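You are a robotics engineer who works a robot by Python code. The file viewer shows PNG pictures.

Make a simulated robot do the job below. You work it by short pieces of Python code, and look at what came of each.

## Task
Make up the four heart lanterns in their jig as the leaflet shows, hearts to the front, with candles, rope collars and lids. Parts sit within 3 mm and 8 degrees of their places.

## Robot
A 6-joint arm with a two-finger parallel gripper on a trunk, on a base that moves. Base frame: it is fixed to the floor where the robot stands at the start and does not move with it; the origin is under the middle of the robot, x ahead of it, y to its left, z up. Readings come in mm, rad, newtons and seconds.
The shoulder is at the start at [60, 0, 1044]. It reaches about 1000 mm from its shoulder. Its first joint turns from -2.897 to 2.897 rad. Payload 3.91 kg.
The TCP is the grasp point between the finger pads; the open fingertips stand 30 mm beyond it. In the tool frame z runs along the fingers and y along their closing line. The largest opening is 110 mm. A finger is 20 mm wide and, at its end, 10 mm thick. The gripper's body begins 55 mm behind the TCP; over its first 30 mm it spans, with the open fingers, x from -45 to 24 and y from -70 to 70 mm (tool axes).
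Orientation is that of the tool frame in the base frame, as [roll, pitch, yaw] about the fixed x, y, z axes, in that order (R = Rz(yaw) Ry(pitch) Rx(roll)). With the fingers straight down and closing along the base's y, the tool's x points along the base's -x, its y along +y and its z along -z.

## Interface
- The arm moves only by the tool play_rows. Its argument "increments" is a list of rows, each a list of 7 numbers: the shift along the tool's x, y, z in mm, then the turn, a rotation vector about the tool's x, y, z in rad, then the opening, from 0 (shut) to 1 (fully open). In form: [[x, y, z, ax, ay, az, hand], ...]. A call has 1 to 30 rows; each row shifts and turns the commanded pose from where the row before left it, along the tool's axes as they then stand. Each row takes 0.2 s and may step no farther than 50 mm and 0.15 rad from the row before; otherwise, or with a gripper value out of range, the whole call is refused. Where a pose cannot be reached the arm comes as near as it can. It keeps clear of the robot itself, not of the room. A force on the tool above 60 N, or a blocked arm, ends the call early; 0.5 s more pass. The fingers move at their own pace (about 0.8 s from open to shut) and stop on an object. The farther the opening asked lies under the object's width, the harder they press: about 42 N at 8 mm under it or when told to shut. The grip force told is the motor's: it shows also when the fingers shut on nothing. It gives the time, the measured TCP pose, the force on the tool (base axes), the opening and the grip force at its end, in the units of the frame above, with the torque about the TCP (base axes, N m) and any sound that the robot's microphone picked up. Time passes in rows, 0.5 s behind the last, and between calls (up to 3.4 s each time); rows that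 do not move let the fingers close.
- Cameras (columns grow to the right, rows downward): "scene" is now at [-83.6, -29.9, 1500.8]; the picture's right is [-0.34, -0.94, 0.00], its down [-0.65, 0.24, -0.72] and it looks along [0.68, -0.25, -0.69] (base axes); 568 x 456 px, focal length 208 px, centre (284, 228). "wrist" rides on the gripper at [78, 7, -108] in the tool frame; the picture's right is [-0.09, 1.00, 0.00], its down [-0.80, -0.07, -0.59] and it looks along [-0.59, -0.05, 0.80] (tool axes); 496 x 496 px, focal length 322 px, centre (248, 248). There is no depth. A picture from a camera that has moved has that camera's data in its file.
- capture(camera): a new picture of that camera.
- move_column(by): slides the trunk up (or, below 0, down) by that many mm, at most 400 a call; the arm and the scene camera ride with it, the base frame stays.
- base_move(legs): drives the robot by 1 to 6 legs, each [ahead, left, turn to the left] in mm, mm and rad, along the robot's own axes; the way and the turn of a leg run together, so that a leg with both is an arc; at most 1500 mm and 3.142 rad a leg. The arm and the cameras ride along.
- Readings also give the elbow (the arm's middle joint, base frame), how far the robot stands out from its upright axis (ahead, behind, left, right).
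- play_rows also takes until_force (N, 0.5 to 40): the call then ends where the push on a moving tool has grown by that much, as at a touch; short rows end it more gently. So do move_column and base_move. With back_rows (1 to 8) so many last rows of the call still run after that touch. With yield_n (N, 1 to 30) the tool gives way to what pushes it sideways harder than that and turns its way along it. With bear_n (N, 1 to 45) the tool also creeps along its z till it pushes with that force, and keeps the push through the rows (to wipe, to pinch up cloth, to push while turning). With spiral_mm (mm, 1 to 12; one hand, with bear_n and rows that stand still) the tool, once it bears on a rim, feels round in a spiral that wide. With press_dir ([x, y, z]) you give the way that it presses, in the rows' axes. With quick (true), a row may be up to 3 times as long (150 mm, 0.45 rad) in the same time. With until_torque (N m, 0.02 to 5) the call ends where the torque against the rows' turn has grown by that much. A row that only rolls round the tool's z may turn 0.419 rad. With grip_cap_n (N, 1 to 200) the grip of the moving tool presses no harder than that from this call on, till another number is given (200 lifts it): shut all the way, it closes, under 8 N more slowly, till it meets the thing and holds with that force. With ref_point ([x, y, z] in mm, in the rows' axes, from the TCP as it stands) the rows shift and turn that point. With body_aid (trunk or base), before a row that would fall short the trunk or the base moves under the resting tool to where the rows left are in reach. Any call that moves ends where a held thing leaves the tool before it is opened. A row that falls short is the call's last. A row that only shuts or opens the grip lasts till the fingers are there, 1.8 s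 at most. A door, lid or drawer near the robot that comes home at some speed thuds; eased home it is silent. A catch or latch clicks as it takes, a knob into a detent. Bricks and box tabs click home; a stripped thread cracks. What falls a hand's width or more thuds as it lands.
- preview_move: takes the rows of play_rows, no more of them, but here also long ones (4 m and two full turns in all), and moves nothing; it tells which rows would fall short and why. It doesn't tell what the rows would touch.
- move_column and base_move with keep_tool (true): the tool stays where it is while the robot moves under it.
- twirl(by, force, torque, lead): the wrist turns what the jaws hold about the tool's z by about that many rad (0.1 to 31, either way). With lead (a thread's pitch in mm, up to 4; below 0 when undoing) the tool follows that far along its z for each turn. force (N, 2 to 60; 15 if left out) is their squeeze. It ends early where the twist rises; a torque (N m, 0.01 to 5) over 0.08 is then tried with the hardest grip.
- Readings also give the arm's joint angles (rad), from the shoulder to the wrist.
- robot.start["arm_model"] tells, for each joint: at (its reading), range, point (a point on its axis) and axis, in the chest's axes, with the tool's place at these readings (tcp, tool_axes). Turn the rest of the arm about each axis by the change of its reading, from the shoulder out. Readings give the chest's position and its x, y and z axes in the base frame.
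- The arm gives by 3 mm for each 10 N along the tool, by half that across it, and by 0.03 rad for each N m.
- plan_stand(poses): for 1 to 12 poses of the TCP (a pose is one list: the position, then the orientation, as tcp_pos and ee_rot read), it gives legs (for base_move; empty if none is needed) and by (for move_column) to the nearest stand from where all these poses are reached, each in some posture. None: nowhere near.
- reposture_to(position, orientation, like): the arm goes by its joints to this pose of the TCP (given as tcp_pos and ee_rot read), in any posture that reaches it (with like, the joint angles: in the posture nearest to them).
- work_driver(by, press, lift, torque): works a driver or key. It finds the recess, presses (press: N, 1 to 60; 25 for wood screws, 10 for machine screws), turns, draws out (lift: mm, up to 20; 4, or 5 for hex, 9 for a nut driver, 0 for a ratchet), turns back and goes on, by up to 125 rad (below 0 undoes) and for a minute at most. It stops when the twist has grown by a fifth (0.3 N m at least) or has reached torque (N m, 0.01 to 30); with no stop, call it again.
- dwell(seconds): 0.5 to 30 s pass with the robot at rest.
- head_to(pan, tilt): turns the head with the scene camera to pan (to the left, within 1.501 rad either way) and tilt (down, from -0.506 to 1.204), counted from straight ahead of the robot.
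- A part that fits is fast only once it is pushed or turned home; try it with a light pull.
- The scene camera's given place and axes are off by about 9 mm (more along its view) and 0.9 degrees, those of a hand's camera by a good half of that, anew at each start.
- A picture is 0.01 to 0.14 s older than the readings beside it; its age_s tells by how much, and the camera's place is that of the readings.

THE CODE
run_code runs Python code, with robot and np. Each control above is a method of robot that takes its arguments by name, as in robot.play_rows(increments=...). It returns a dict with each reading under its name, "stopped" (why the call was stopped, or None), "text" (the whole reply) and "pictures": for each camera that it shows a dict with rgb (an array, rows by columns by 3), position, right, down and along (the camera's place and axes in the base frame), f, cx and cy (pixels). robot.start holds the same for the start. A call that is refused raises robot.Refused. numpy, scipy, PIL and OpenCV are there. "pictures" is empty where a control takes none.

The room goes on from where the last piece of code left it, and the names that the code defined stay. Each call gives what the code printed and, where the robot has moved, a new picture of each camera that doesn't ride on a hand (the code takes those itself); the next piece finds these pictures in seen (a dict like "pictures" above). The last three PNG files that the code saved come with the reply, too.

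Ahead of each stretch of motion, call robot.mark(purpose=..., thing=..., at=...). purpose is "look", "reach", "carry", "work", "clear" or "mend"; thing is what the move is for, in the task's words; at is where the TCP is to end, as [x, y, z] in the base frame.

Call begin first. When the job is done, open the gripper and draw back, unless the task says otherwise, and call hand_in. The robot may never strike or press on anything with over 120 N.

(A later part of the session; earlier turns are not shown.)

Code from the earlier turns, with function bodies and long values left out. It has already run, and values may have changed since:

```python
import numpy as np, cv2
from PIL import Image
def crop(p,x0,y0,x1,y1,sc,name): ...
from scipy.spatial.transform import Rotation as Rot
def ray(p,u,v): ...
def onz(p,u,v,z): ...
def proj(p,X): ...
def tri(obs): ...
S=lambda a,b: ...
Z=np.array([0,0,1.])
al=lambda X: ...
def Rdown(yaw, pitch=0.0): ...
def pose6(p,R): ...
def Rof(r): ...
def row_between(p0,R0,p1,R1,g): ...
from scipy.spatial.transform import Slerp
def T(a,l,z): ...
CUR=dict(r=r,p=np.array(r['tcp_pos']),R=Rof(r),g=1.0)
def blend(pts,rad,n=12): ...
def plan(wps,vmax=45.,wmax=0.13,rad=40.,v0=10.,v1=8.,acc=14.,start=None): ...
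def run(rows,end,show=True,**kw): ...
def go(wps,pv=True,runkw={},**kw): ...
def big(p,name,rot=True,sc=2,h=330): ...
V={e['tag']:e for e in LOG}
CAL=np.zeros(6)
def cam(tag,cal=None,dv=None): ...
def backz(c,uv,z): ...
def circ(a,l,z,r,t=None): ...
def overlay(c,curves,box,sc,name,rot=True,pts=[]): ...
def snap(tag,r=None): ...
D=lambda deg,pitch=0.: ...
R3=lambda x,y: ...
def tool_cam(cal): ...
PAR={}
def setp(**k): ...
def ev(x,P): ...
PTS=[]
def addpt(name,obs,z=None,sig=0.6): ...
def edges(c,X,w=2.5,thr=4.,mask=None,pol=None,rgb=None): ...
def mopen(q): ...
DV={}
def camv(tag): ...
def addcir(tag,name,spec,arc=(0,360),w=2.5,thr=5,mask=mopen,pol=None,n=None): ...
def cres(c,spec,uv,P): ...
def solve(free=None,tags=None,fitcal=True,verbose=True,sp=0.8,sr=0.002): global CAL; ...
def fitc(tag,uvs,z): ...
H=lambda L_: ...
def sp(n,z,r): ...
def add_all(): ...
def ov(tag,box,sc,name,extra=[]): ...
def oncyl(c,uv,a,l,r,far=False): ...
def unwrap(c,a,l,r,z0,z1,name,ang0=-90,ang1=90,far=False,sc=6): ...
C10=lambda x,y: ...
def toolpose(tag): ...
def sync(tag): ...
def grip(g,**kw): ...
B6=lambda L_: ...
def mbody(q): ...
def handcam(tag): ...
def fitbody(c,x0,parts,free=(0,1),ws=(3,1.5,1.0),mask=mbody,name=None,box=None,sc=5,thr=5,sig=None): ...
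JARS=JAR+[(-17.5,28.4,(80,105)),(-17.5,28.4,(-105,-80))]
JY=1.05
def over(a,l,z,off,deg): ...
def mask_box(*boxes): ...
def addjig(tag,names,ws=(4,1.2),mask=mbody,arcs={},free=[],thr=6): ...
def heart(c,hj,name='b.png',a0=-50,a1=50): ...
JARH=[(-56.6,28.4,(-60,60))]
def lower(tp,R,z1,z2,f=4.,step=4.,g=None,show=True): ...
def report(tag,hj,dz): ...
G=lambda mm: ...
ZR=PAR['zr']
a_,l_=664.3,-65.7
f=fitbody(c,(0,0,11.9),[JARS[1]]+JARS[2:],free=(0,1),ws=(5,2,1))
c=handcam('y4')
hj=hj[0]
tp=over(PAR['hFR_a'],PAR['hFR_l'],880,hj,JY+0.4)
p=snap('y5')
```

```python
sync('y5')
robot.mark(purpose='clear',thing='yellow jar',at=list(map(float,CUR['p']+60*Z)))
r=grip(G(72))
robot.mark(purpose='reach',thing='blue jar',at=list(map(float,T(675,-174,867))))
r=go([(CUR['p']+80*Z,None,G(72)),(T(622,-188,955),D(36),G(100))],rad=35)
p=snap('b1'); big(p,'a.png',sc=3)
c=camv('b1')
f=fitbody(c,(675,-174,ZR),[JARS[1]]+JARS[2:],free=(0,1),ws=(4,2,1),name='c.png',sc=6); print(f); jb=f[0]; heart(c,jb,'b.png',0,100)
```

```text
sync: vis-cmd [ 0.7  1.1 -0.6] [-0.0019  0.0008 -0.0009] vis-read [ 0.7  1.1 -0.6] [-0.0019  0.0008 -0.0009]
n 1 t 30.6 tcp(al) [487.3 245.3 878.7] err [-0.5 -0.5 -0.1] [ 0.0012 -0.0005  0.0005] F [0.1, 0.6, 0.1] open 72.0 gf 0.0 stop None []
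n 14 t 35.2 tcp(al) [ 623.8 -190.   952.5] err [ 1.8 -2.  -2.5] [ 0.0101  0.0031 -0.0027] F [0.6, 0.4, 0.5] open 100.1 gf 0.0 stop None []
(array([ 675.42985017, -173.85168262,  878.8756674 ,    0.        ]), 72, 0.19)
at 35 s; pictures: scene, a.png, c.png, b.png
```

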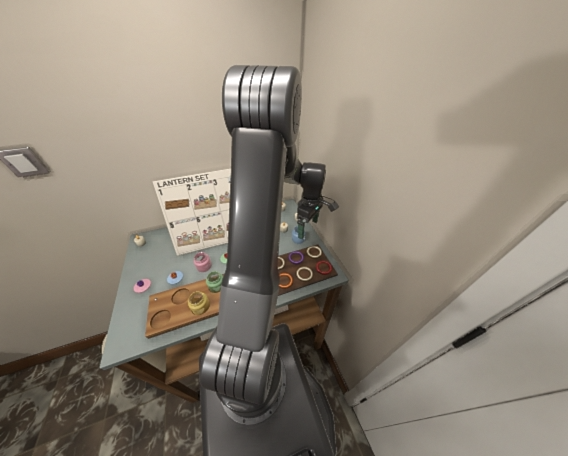

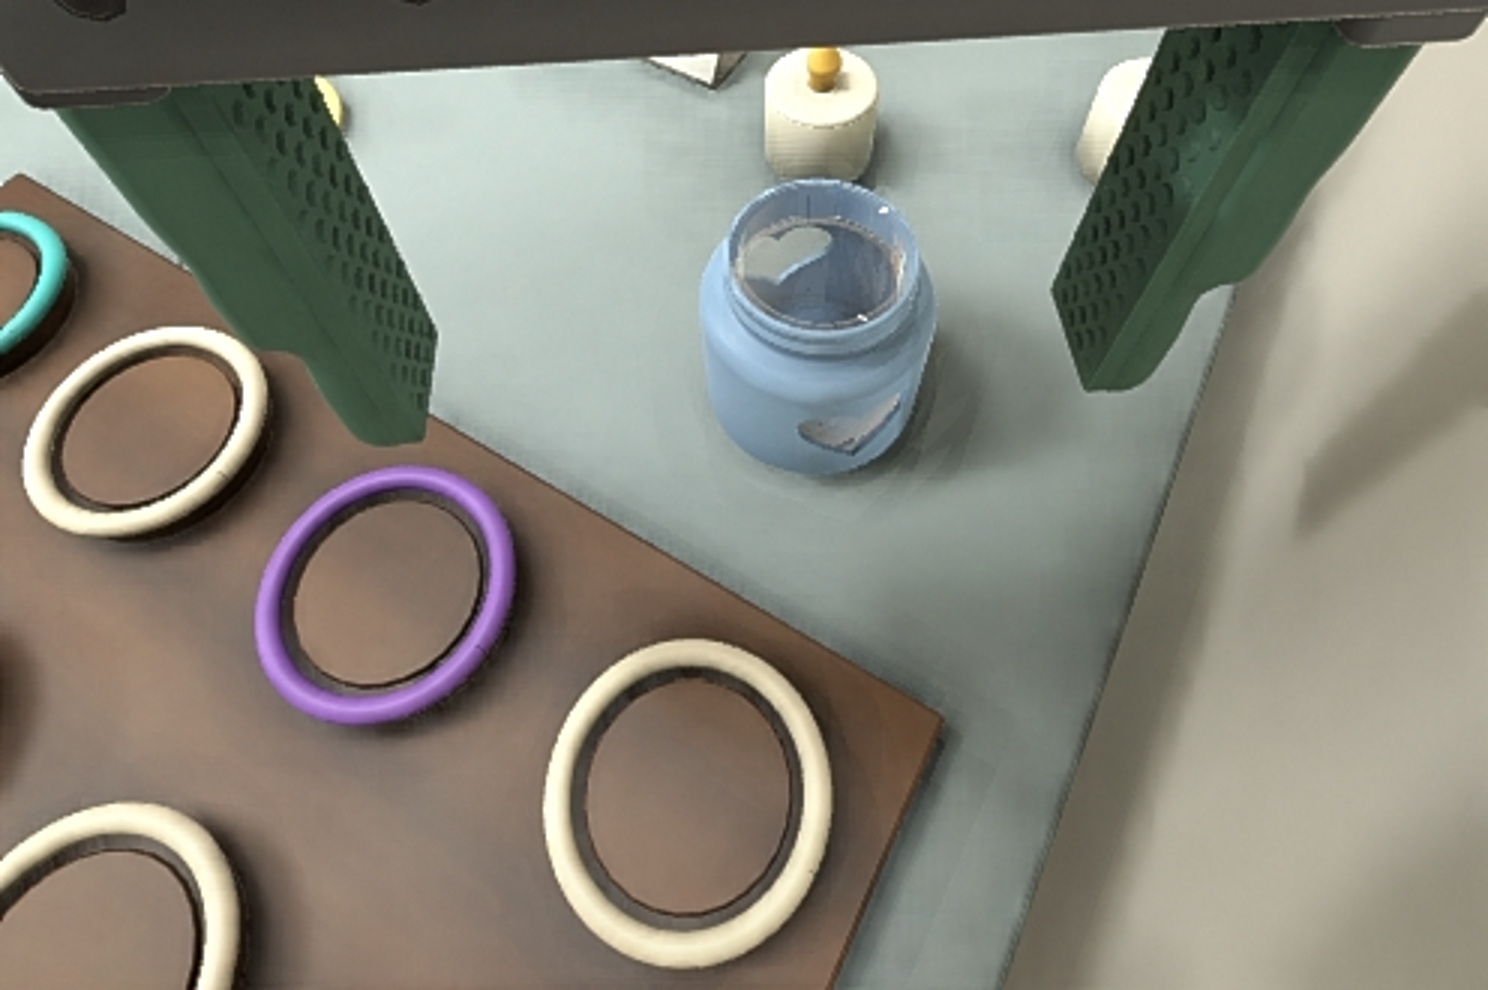

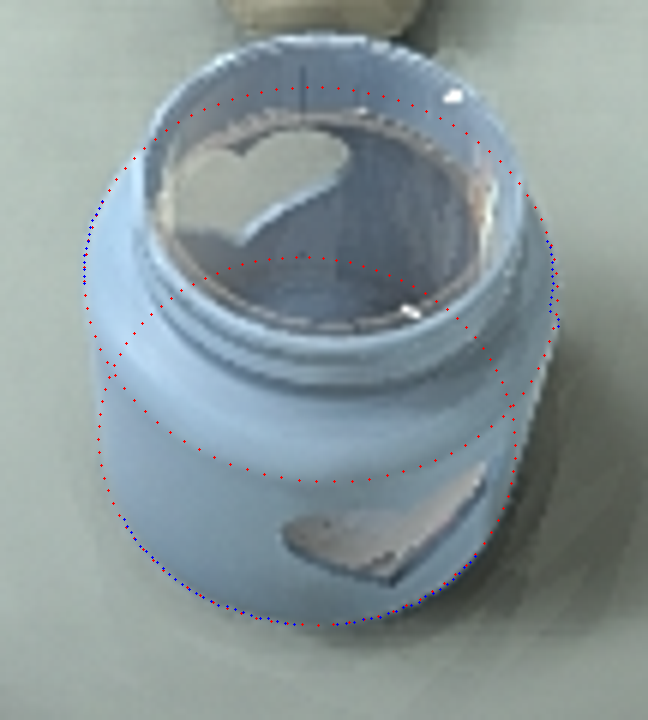

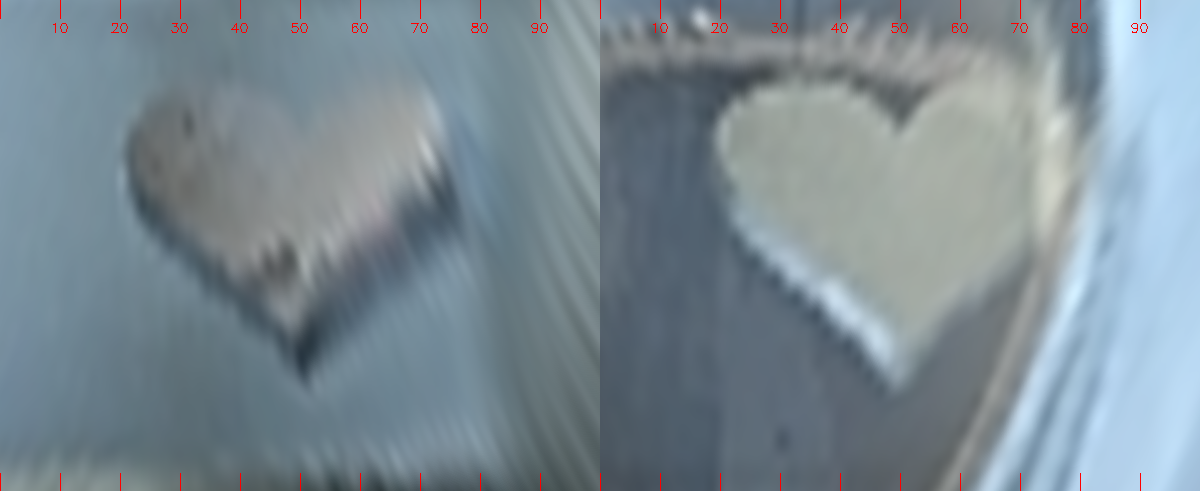

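```python
RES=np.zeros(3)
def sync(tag,kp=0.35,kr=0.25,usevis=True):
    """slow update of the belief in the commanded pose; RES keeps the local rest"""
    global RES
    p,R=toolpose(tag); e=V[tag]
    if tag not in DV: p=(p+e['tcp'])/2; R=Slerp([0,1],Rot.from_matrix([R,e['R']]))(0.5).as_matrix()
    dp=p-CUR['p']; dr=Rot.from_matrix(R@CUR['R'].T).as_rotvec()
    print('sync',al(dp),dr.round(4))
    CUR['p']=CUR['p']+kp*dp; CUR['R']=Rot.from_rotvec(kr*dr).as_matrix()@CUR['R']; RES=(1-kp)*dp
    return toolpose(tag)[0]-p
def run(rows,end,show=True,**kw):
    assert len(rows)<=30,len(rows)
    r=robot.play_rows(increments=rows,**kw)
    pm=np.array(r['tcp_pos']); Rm=Rof(r)
    e=pm-end[0]; er=Rot.from_matrix(Rm@end[1].T).as_rotvec()
    if r['stopped'] and 'as far along' in r['stopped'] and np.hypot(e[0],e[1])<3.5: CUR.update(p=np.array([end[0][0],end[0][1],pm[2]]),R=end[1],g=end[2],r=r)
    elif r['stopped']: CUR.update(p=pm,R=Rm,g=end[2],r=r)
    else: CUR.update(p=end[0],R=end[1],g=end[2],r=r)
    if show: print('n',len(rows),'t',r['t'],'tcp(al)',al(pm),'err',al(e),er.round(4),'F',r['contact_force'],'open',r['opening'],'gf',r['gripper_force'],'stop',(r['stopped'] or '')[:90], [l for l in r['text'].split('\n') if 'ound' in l or 'heard' in l])
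    return r
bias=sync('b1',0.8,0.7); print(al(bias))
tp=T(jb[0],jb[1],867)-bias*[1,1,0]
robot.mark(purpose='reach',thing='blue jar',at=list(map(float,tp)))
r=go([(tp+62*Z,D(50.3),G(76)),(tp,D(50.3),G(72))],rad=25,v1=6)
p=snap('b2')
c=handcam('b2'); f=fitbody(c,(0,0,11.9),[JARS[1]]+JARS[2:],free=(0,1),ws=(5,2,1)); print(f)
if np.hypot(*f[0][:2])<3.5:
    r=grip(0.0,grip_cap_n=25)
    p=snap('b3'); c=handcam('b3'); hj=fitbody(c,(f[0][0],0,11.9),JARH,free=(0,1),ws=(3,1)); print(hj); hj=hj[0]; heart(c,hj)
big(p,'a.png',sc=3)
```

```text
sync [ 1.1 -1.3 -2.2] [ 0.0096  0.0029 -0.0019]
[-0.7  0.7  0.3]
n 6 t 36.7 tcp(al) [ 677.8 -173.5  866.1] err [ 1.7  1.  -0.9] [-0.0002  0.0034  0.0067] F [0.2, 0.2, 0.3] open 71.6 gf 0.1 stop  []
(array([ 0.232702  ,  1.43583132, 11.9       ,  0.        ]), 95, 0.18)
n 1 t 37.6 tcp(al) [ 675.7 -174.8  866.1] err [-0.4 -0.3 -0.9] [-0.      0.0012  0.0017] F [-0.2, -0.9, 0.8] open 56.8 gf 25.2 stop  []
(array([-0.09453531, -0.03592528, 11.9       ,  0.        ]), 79, 0.19)
at 38 s; pictures: scene, b.png, a.png
```

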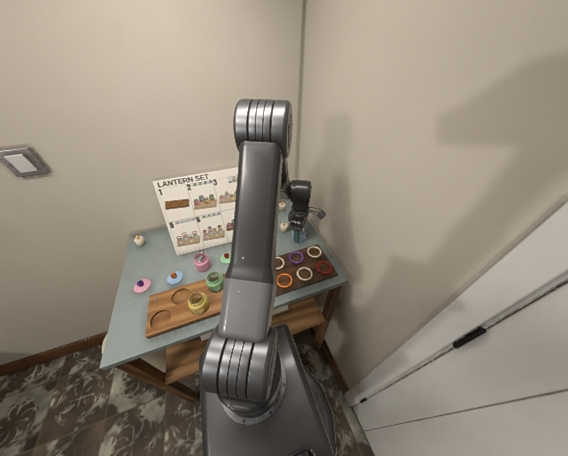

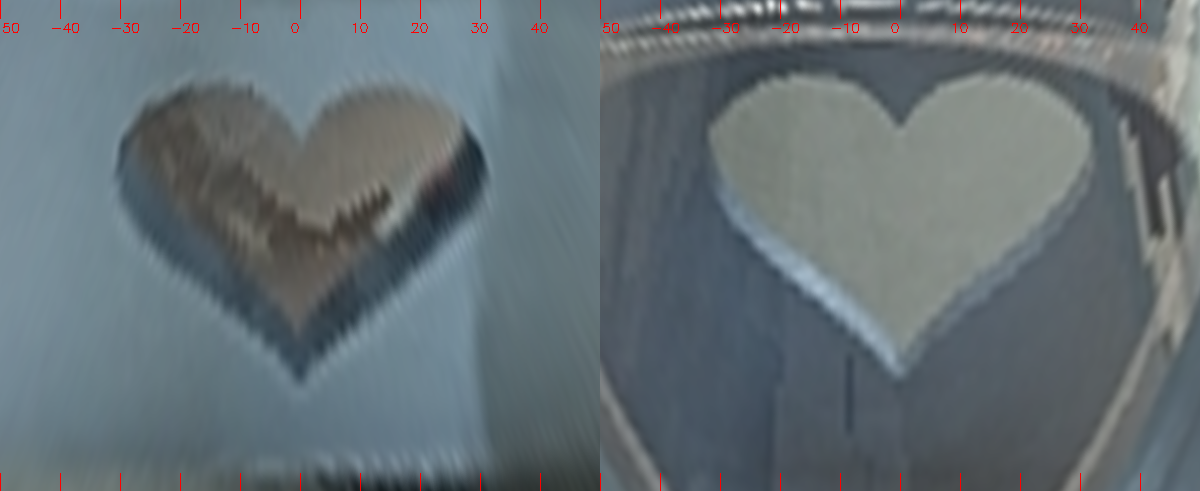

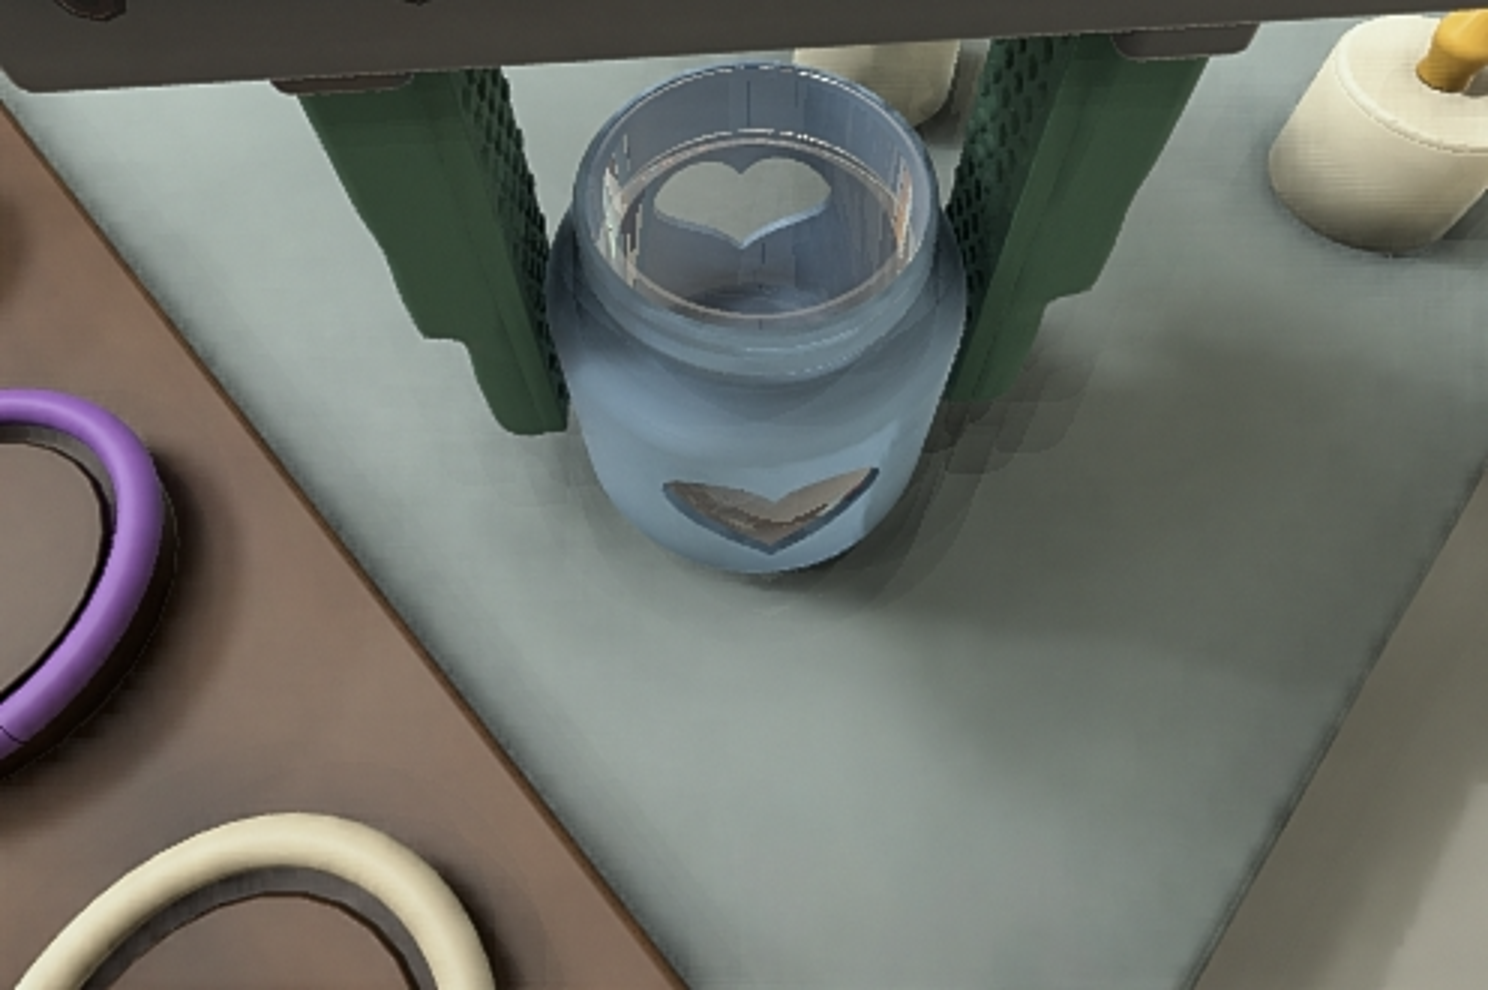

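```python
sync('b3')
tp=over(PAR['hBL_a'],PAR['hBL_l'],899,hj,JY)
robot.mark(purpose='carry',thing='blue jar',at=list(map(float,tp-21*Z)))
r=go([(CUR['p']+88*Z,None,0),(tp+72*Z,D(JY),0),(tp,None,0)],rad=35,v1=5)
p=snap('b4'); big(p,'a.png',sc=3)
c=handcam('b4'); hj=fitbody(c,hj[:3],JARH,free=(0,1),ws=(2,1)); print(hj); hj=hj[0]; heart(c,hj)
addjig('b4',['hBL','hFL'],arcs={'hBL':(-70,70)},ws=(5,2,1.2))
report('b4',hj,-60.7); print(PAR['hBL_a'],PAR['hBL_l'],DV['b4'].round(4))
```

```text
sync [-0.7 -0.3 -1. ] [-0.0018  0.0006  0.0015]
n 17 t 42.0 tcp(al) [545.6 306.6 897.4] err [-1.4 -1.1 -1.6] [-0.0015  0.0005  0.0041] F [0.6, 0.3, -1.4] open 56.8 gf 24.9 stop  []
(array([ 4.85321626e-02, -9.80760056e-03,  1.19000000e+01,  0.00000000e+00]), 88, 0.12)
tool [547.1 307.3 897.4] thing [547.  307.2 848.6] yaw 1.3 tilt [-1.5 -1.6]
546.8638456904245 307.69551043656594 [ 2.192e-01  6.143e-01 -7.850e-02  5.000e-04 -1.000e-04 -1.700e-03]
at 42 s; pictures: scene, a.png, b.png
```

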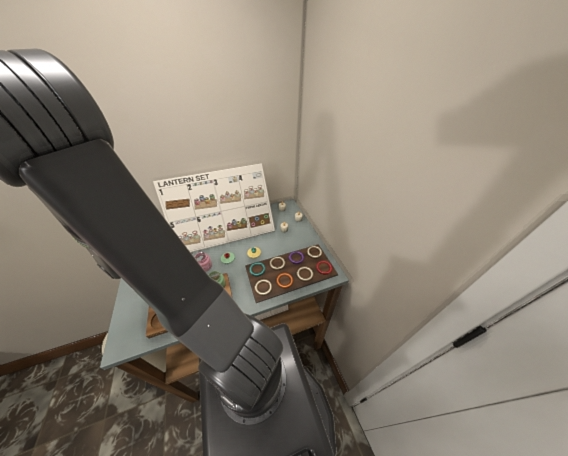

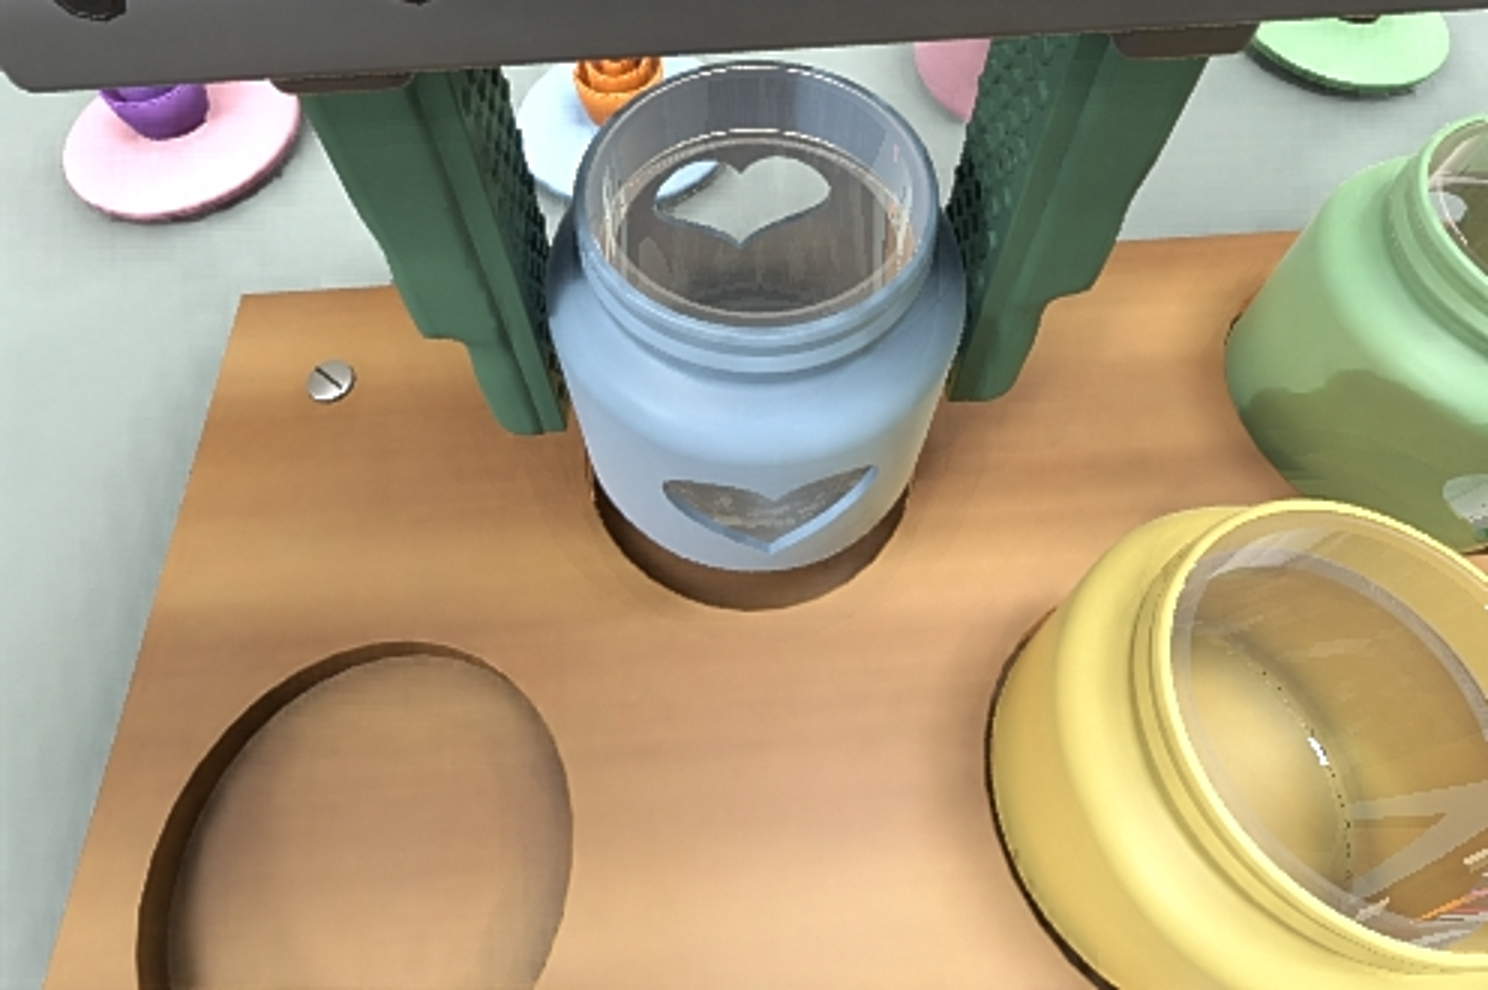

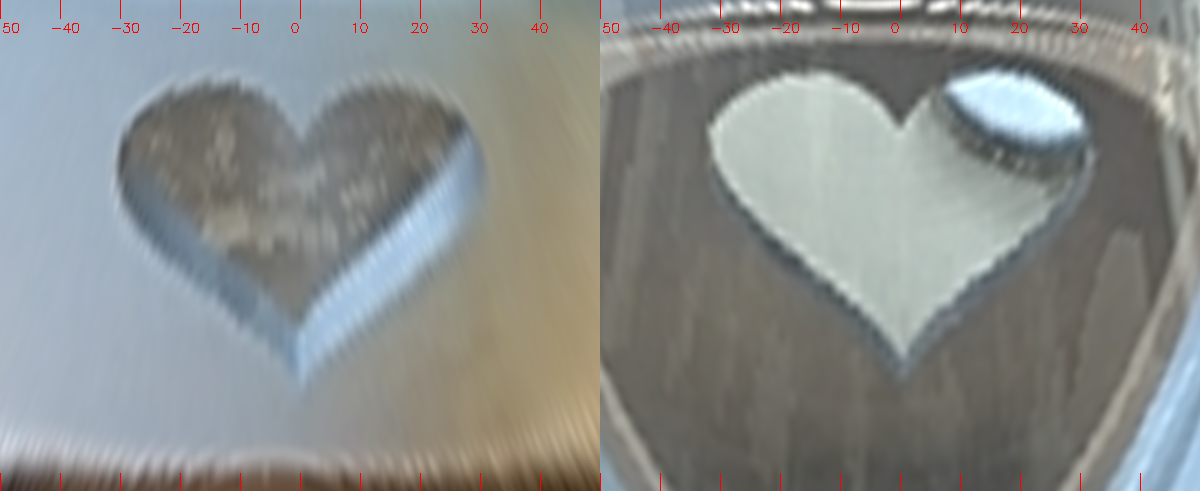

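```python
sync('b4')
tp=over(PAR['hBL_a'],PAR['hBL_l'],880,hj,JY)-0.4*RES
r=lower(tp,D(JY),889,873,f=4,step=3)
p=snap('b5'); big(p,'a.png',sc=3)
addjig('b5',['hFL'],ws=(5,2)); addjig('b5',['hBL','hFL'],arcs={'hBL':(-40,40)},ws=(1.2,))
report('b5',hj,-60.7)
c=camv('w1'); x0=backz(c,(316-1130/5,316-578/5),ZR)[0]
f=fitbody(c,x0,[(0,22.1,(100,200)),(-56.6,28.4,(-55,55))],free=(0,1),ws=(3,1.5,1),name='c.png',sc=8,mask=mopen); print(f); jp=f[0]
i1=unwrap(c,jp[0],jp[1],28.4,820,862,None,-50,50); i2=unwrap(camv('g4'),jp[0],jp[1],28.4,820,862,None,-50,50); Image.fromarray(np.hstack([i1,i2])).save('b.png')
```

```text
sync [ 0.1 -0.5 -1.6] [-0.001   0.0019  0.0046]
n 8 t 44.1 tcp(al) [545.7 306.  878.5] err [-1.1 -1.9  5.5] [-0.0015  0.0005  0.0041] F [0.8, 0.0, -1.1] open 56.8 gf 25.0 stop stopped in row 8: the force on the tool changed by as much as was asked; the commanded pos []
tool [546.6 306.9 878.2] thing [546.7 306.7 829.4] yaw 1.3 tilt [ 0.5 -3.4]
(array([662.98917934, 228.83843075, 878.8756674 ,   0.        ]), 36, 0.25)
at 44 s; pictures: scene, a.png, c.png, b.png
```

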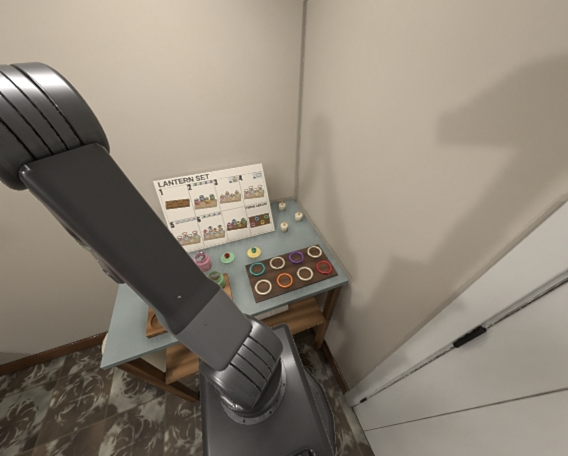

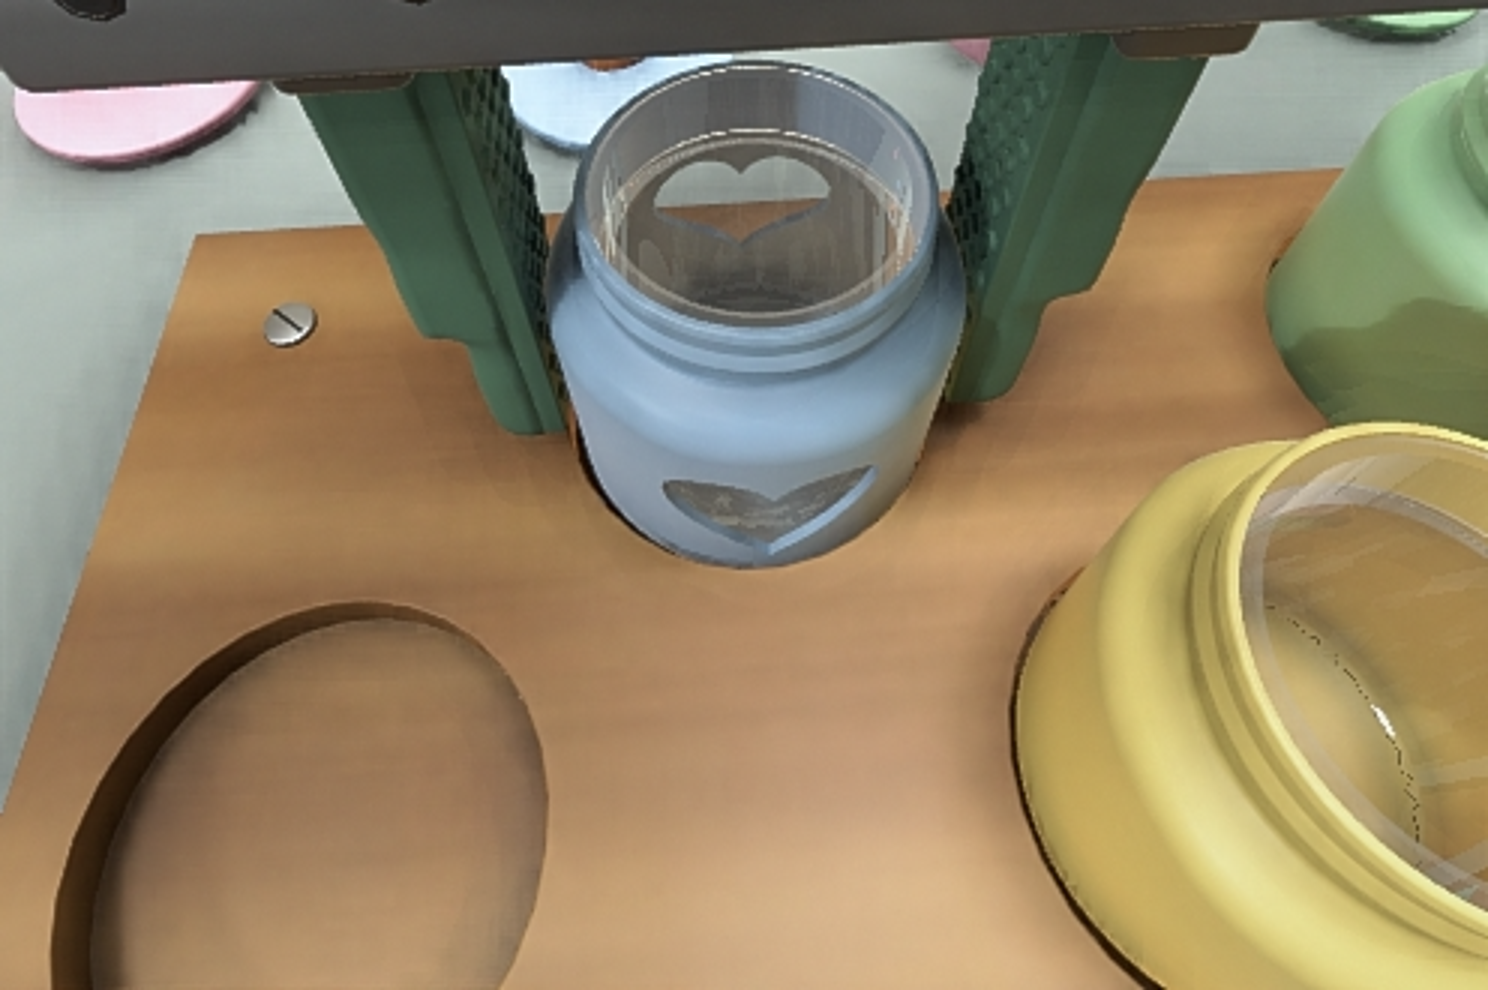

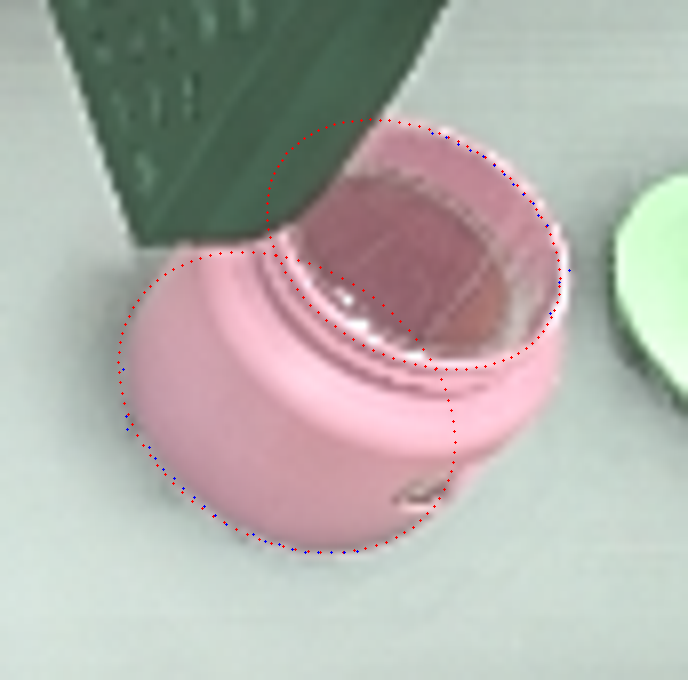

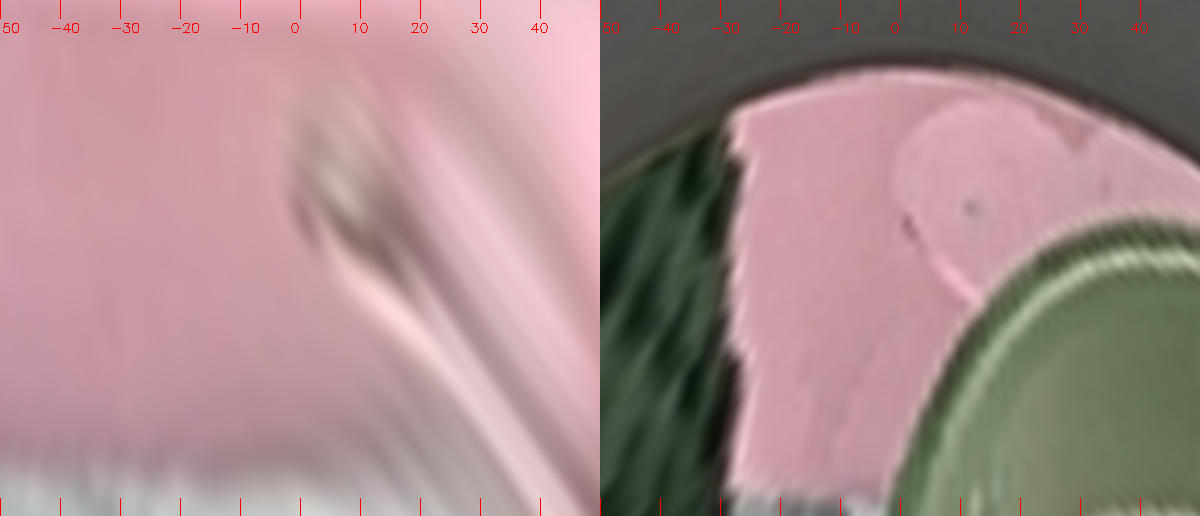

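```python
JPOS=dict(green=(548.6,187.4),yellow=(488.5,245.6),blue=(546.7,306.7))
sync('b5')
robot.mark(purpose='clear',thing='blue jar',at=list(map(float,CUR['p']+60*Z)))
r=grip(G(72))
tp=T(jp[0],jp[1],867)
robot.mark(purpose='reach',thing='pink jar',at=list(map(float,tp)))
r=go([(CUR['p']+68*Z,None,G(72)),(tp+75*Z,D(29.5),G(78)),(tp,None,G(74))],rad=28,v1=5)
p=snap('p2')
c=handcam('p2'); f=fitbody(c,(0,0,11.9),[JARS[1]]+JARS[2:],free=(0,1),ws=(5,2,1)); print(f); heart(c,f[0],'c.png')
if np.hypot(*f[0][:2])<3.:
    r=grip(0.0,grip_cap_n=25)
    p=snap('p3'); c=handcam('p3'); hj=fitbody(c,(f[0][0],0,11.9),JARH,free=(0,1),ws=(3,1)); print(hj); hj=hj[0]; heart(c,hj)
big(p,'a.png',sc=3)
```

```text
sync [-0.2 -0.9 -0.3] [-0.0034  0.0007  0.0051]
n 1 t 44.7 tcp(al) [545.1 306.3 878.1] err [-1.6 -1.2 -0.3] [-0.0023  0.0019  0.0048] F [-0.8, 0.5, 0.6] open 71.7 gf 0.2 stop  []
n 9 t 47.3 tcp(al) [661.5 231.  867.2] err [-1.5  2.2  0.2] [-0.0017  0.0007  0.0037] F [0.1, -0.4, -0.7] open 73.6 gf 0.1 stop  []
(array([-0.73795406, -2.48030378, 11.9       ,  0.        ]), 122, 0.29)
n 1 t 48.7 tcp(al) [662.  231.2 866.9] err [-1.   2.4 -0.1] [-0.0054  0.0041  0.0037] F [-0.7, 0.3, -0.6] open 56.4 gf 23.8 stop  []
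(array([-1.43904707,  0.17409456, 11.9       ,  0.        ]), 86, 0.12)
at 49 s; pictures: scene, c.png, b.png, a.png
```

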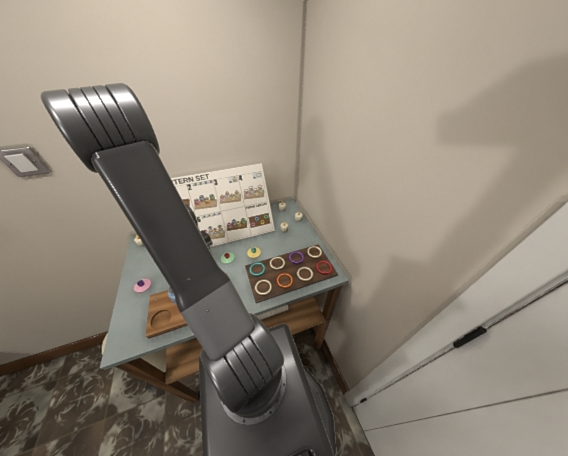

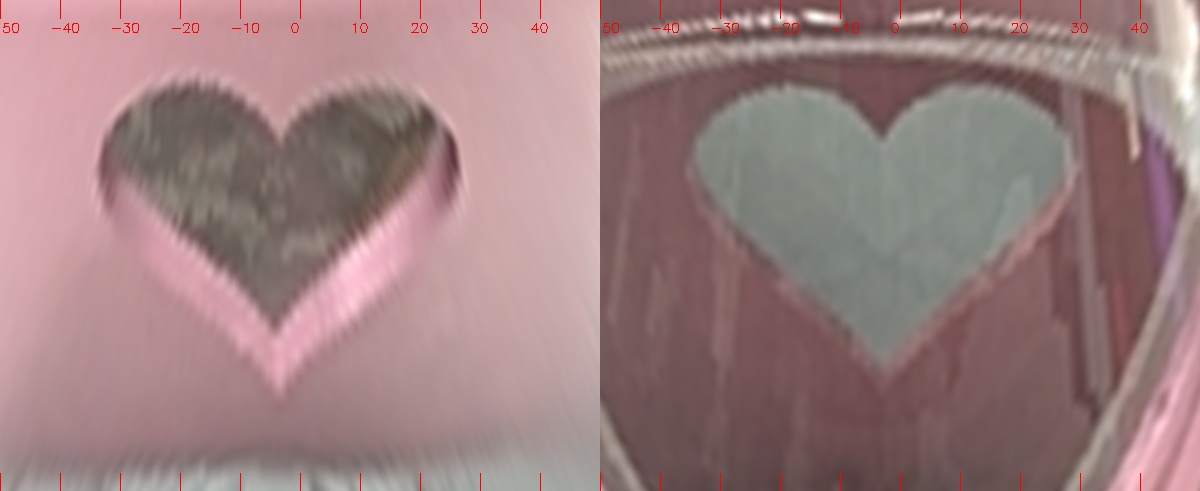

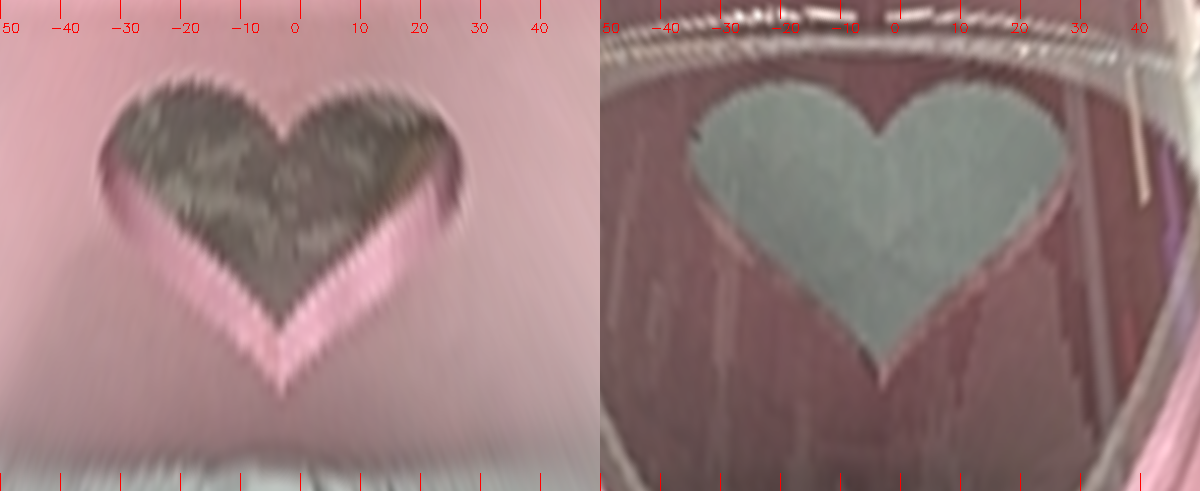

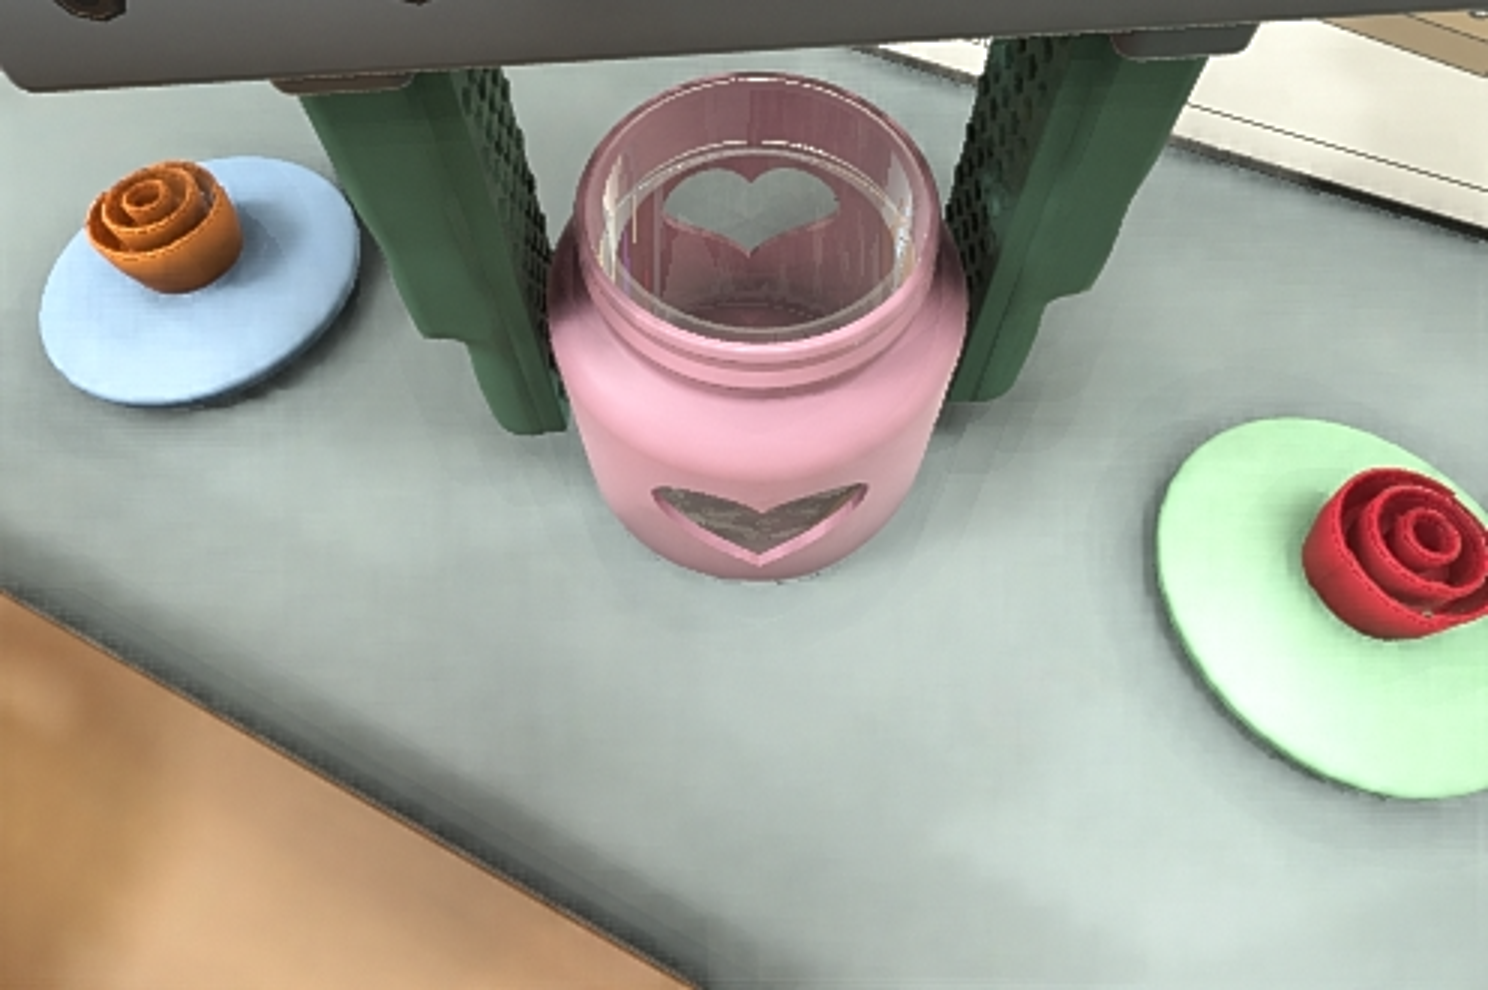

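```python
sync('p3',0.25,0.4)
tp=over(PAR['hFL_a'],PAR['hFL_l'],899,hj,JY+3)
robot.mark(purpose='carry',thing='pink jar',at=list(map(float,tp-21*Z)))
r=go([(CUR['p']+92*Z,None,0),(tp+72*Z,D(JY+3),0),(tp,None,0)],rad=32,v1=5)
p=snap('p4'); big(p,'a.png',sc=3)
c=handcam('p4'); hj=fitbody(c,hj[:3],JARH,free=(0,1),ws=(2,1)); print(hj); hj=hj[0]; heart(c,hj)
addjig('p4',['hFL'],arcs={'hFL':(-65,65)},ws=(5,2,1.2))
report('p4',hj,-60.7); print(PAR['hFL_a'],PAR['hFL_l'],DV['p4'].round(4))
```

```text
sync [-1.1  2.   0.2] [-0.005   0.0047  0.0044]
n 11 t 51.3 tcp(al) [487.  366.3 896.8] err [-0.3 -0.2 -2.2] [-0.0025  0.0007  0.0027] F [0.2, 1.0, -1.2] open 56.4 gf 23.3 stop  []
(array([-1.42691331,  0.16033867, 11.9       ,  0.        ]), 89, 0.11)
tool [487.7 366.5 898.4] thing [486.2 366.3 849.6] yaw 4.3 tilt [-0.9 -4.7]
485.86250647469484 366.6420630848629 [ 5.501e-01  8.487e-01  2.318e-01  2.000e-04 -2.000e-04 -0.000e+00]
at 51 s; pictures: scene, a.png, b.png
```

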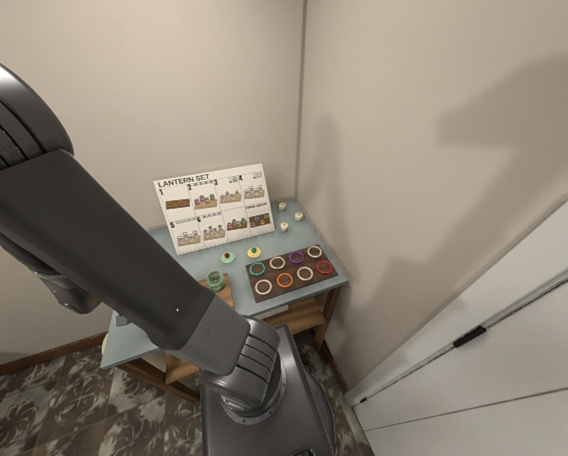

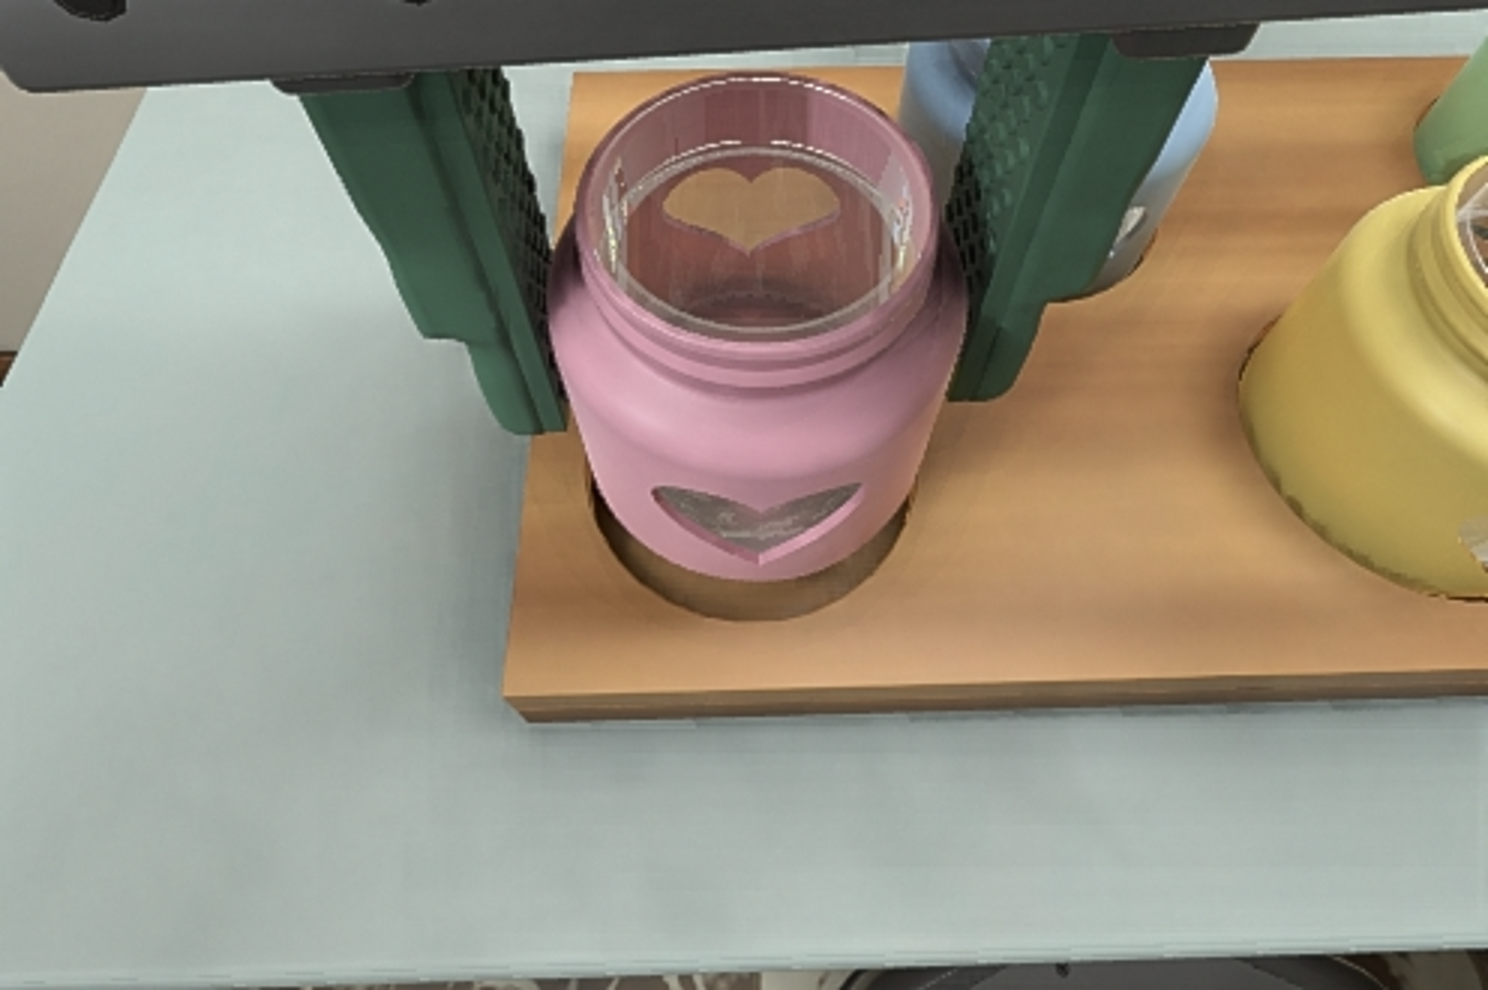

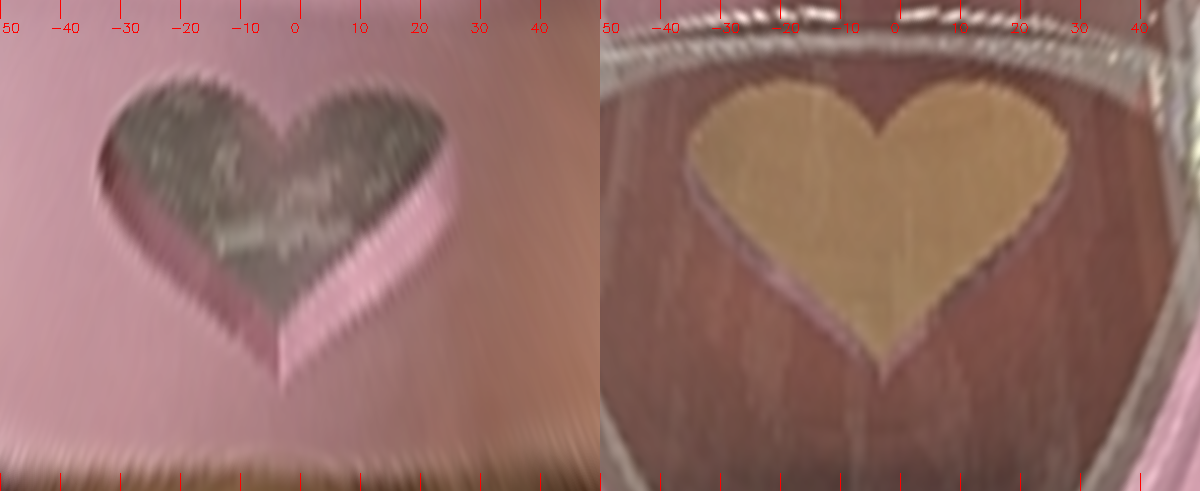

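```python
sync('p4')
tp=over(PAR['hFL_a'],PAR['hFL_l'],880,hj,JY+3.1)-0.4*RES
r=lower(tp,D(JY+3.1),889,873,f=4,step=3)
p=snap('p5'); big(p,'a.png',sc=3)
addjig('p5',['hFL'],arcs={'hFL':(-40,40)},ws=(3,1.2))
report('p5',hj,-60.7)
def rcrop(tag,x0,y0,x1,y1,sc):
    "box in the 3x turned picture's pixels"
    im=np.ascontiguousarray(V[tag]['p']['rgb'][:330][::-1,::-1])
    return np.array(Image.fromarray(im).crop((x0//3,y0//3,x1//3,y1//3)).resize(((x1//3-x0//3)*sc,(y1//3-y0//3)*sc),Image.BICUBIC))
Image.fromarray(np.hstack([rcrop('y1',900,15,1110,195,8),rcrop('b1',720,30,930,210,8)])).save('b.png')
Image.fromarray(rcrop('b4',960,450,1488,990,6)).save('c.png')
```

```text
sync [ 0.3 -0.1 -0.6] [-0.0041  0.0024  0.0038]
n 8 t 53.4 tcp(al) [487.1 366.6 880.2] err [-0.1 -0.   7.2] [-0.0025  0.0007  0.001 ] F [0.3, 0.9, -0.4] open 56.4 gf 23.8 stop stopped in row 8: the force on the tool changed by as much as was asked; the commanded pos []
tool [486.5 366.6 880. ] thing [485.1 366.4 831.2] yaw 4.1 tilt [ 0.  -3.9]
at 53 s; pictures: scene, a.png, b.png, c.png
```

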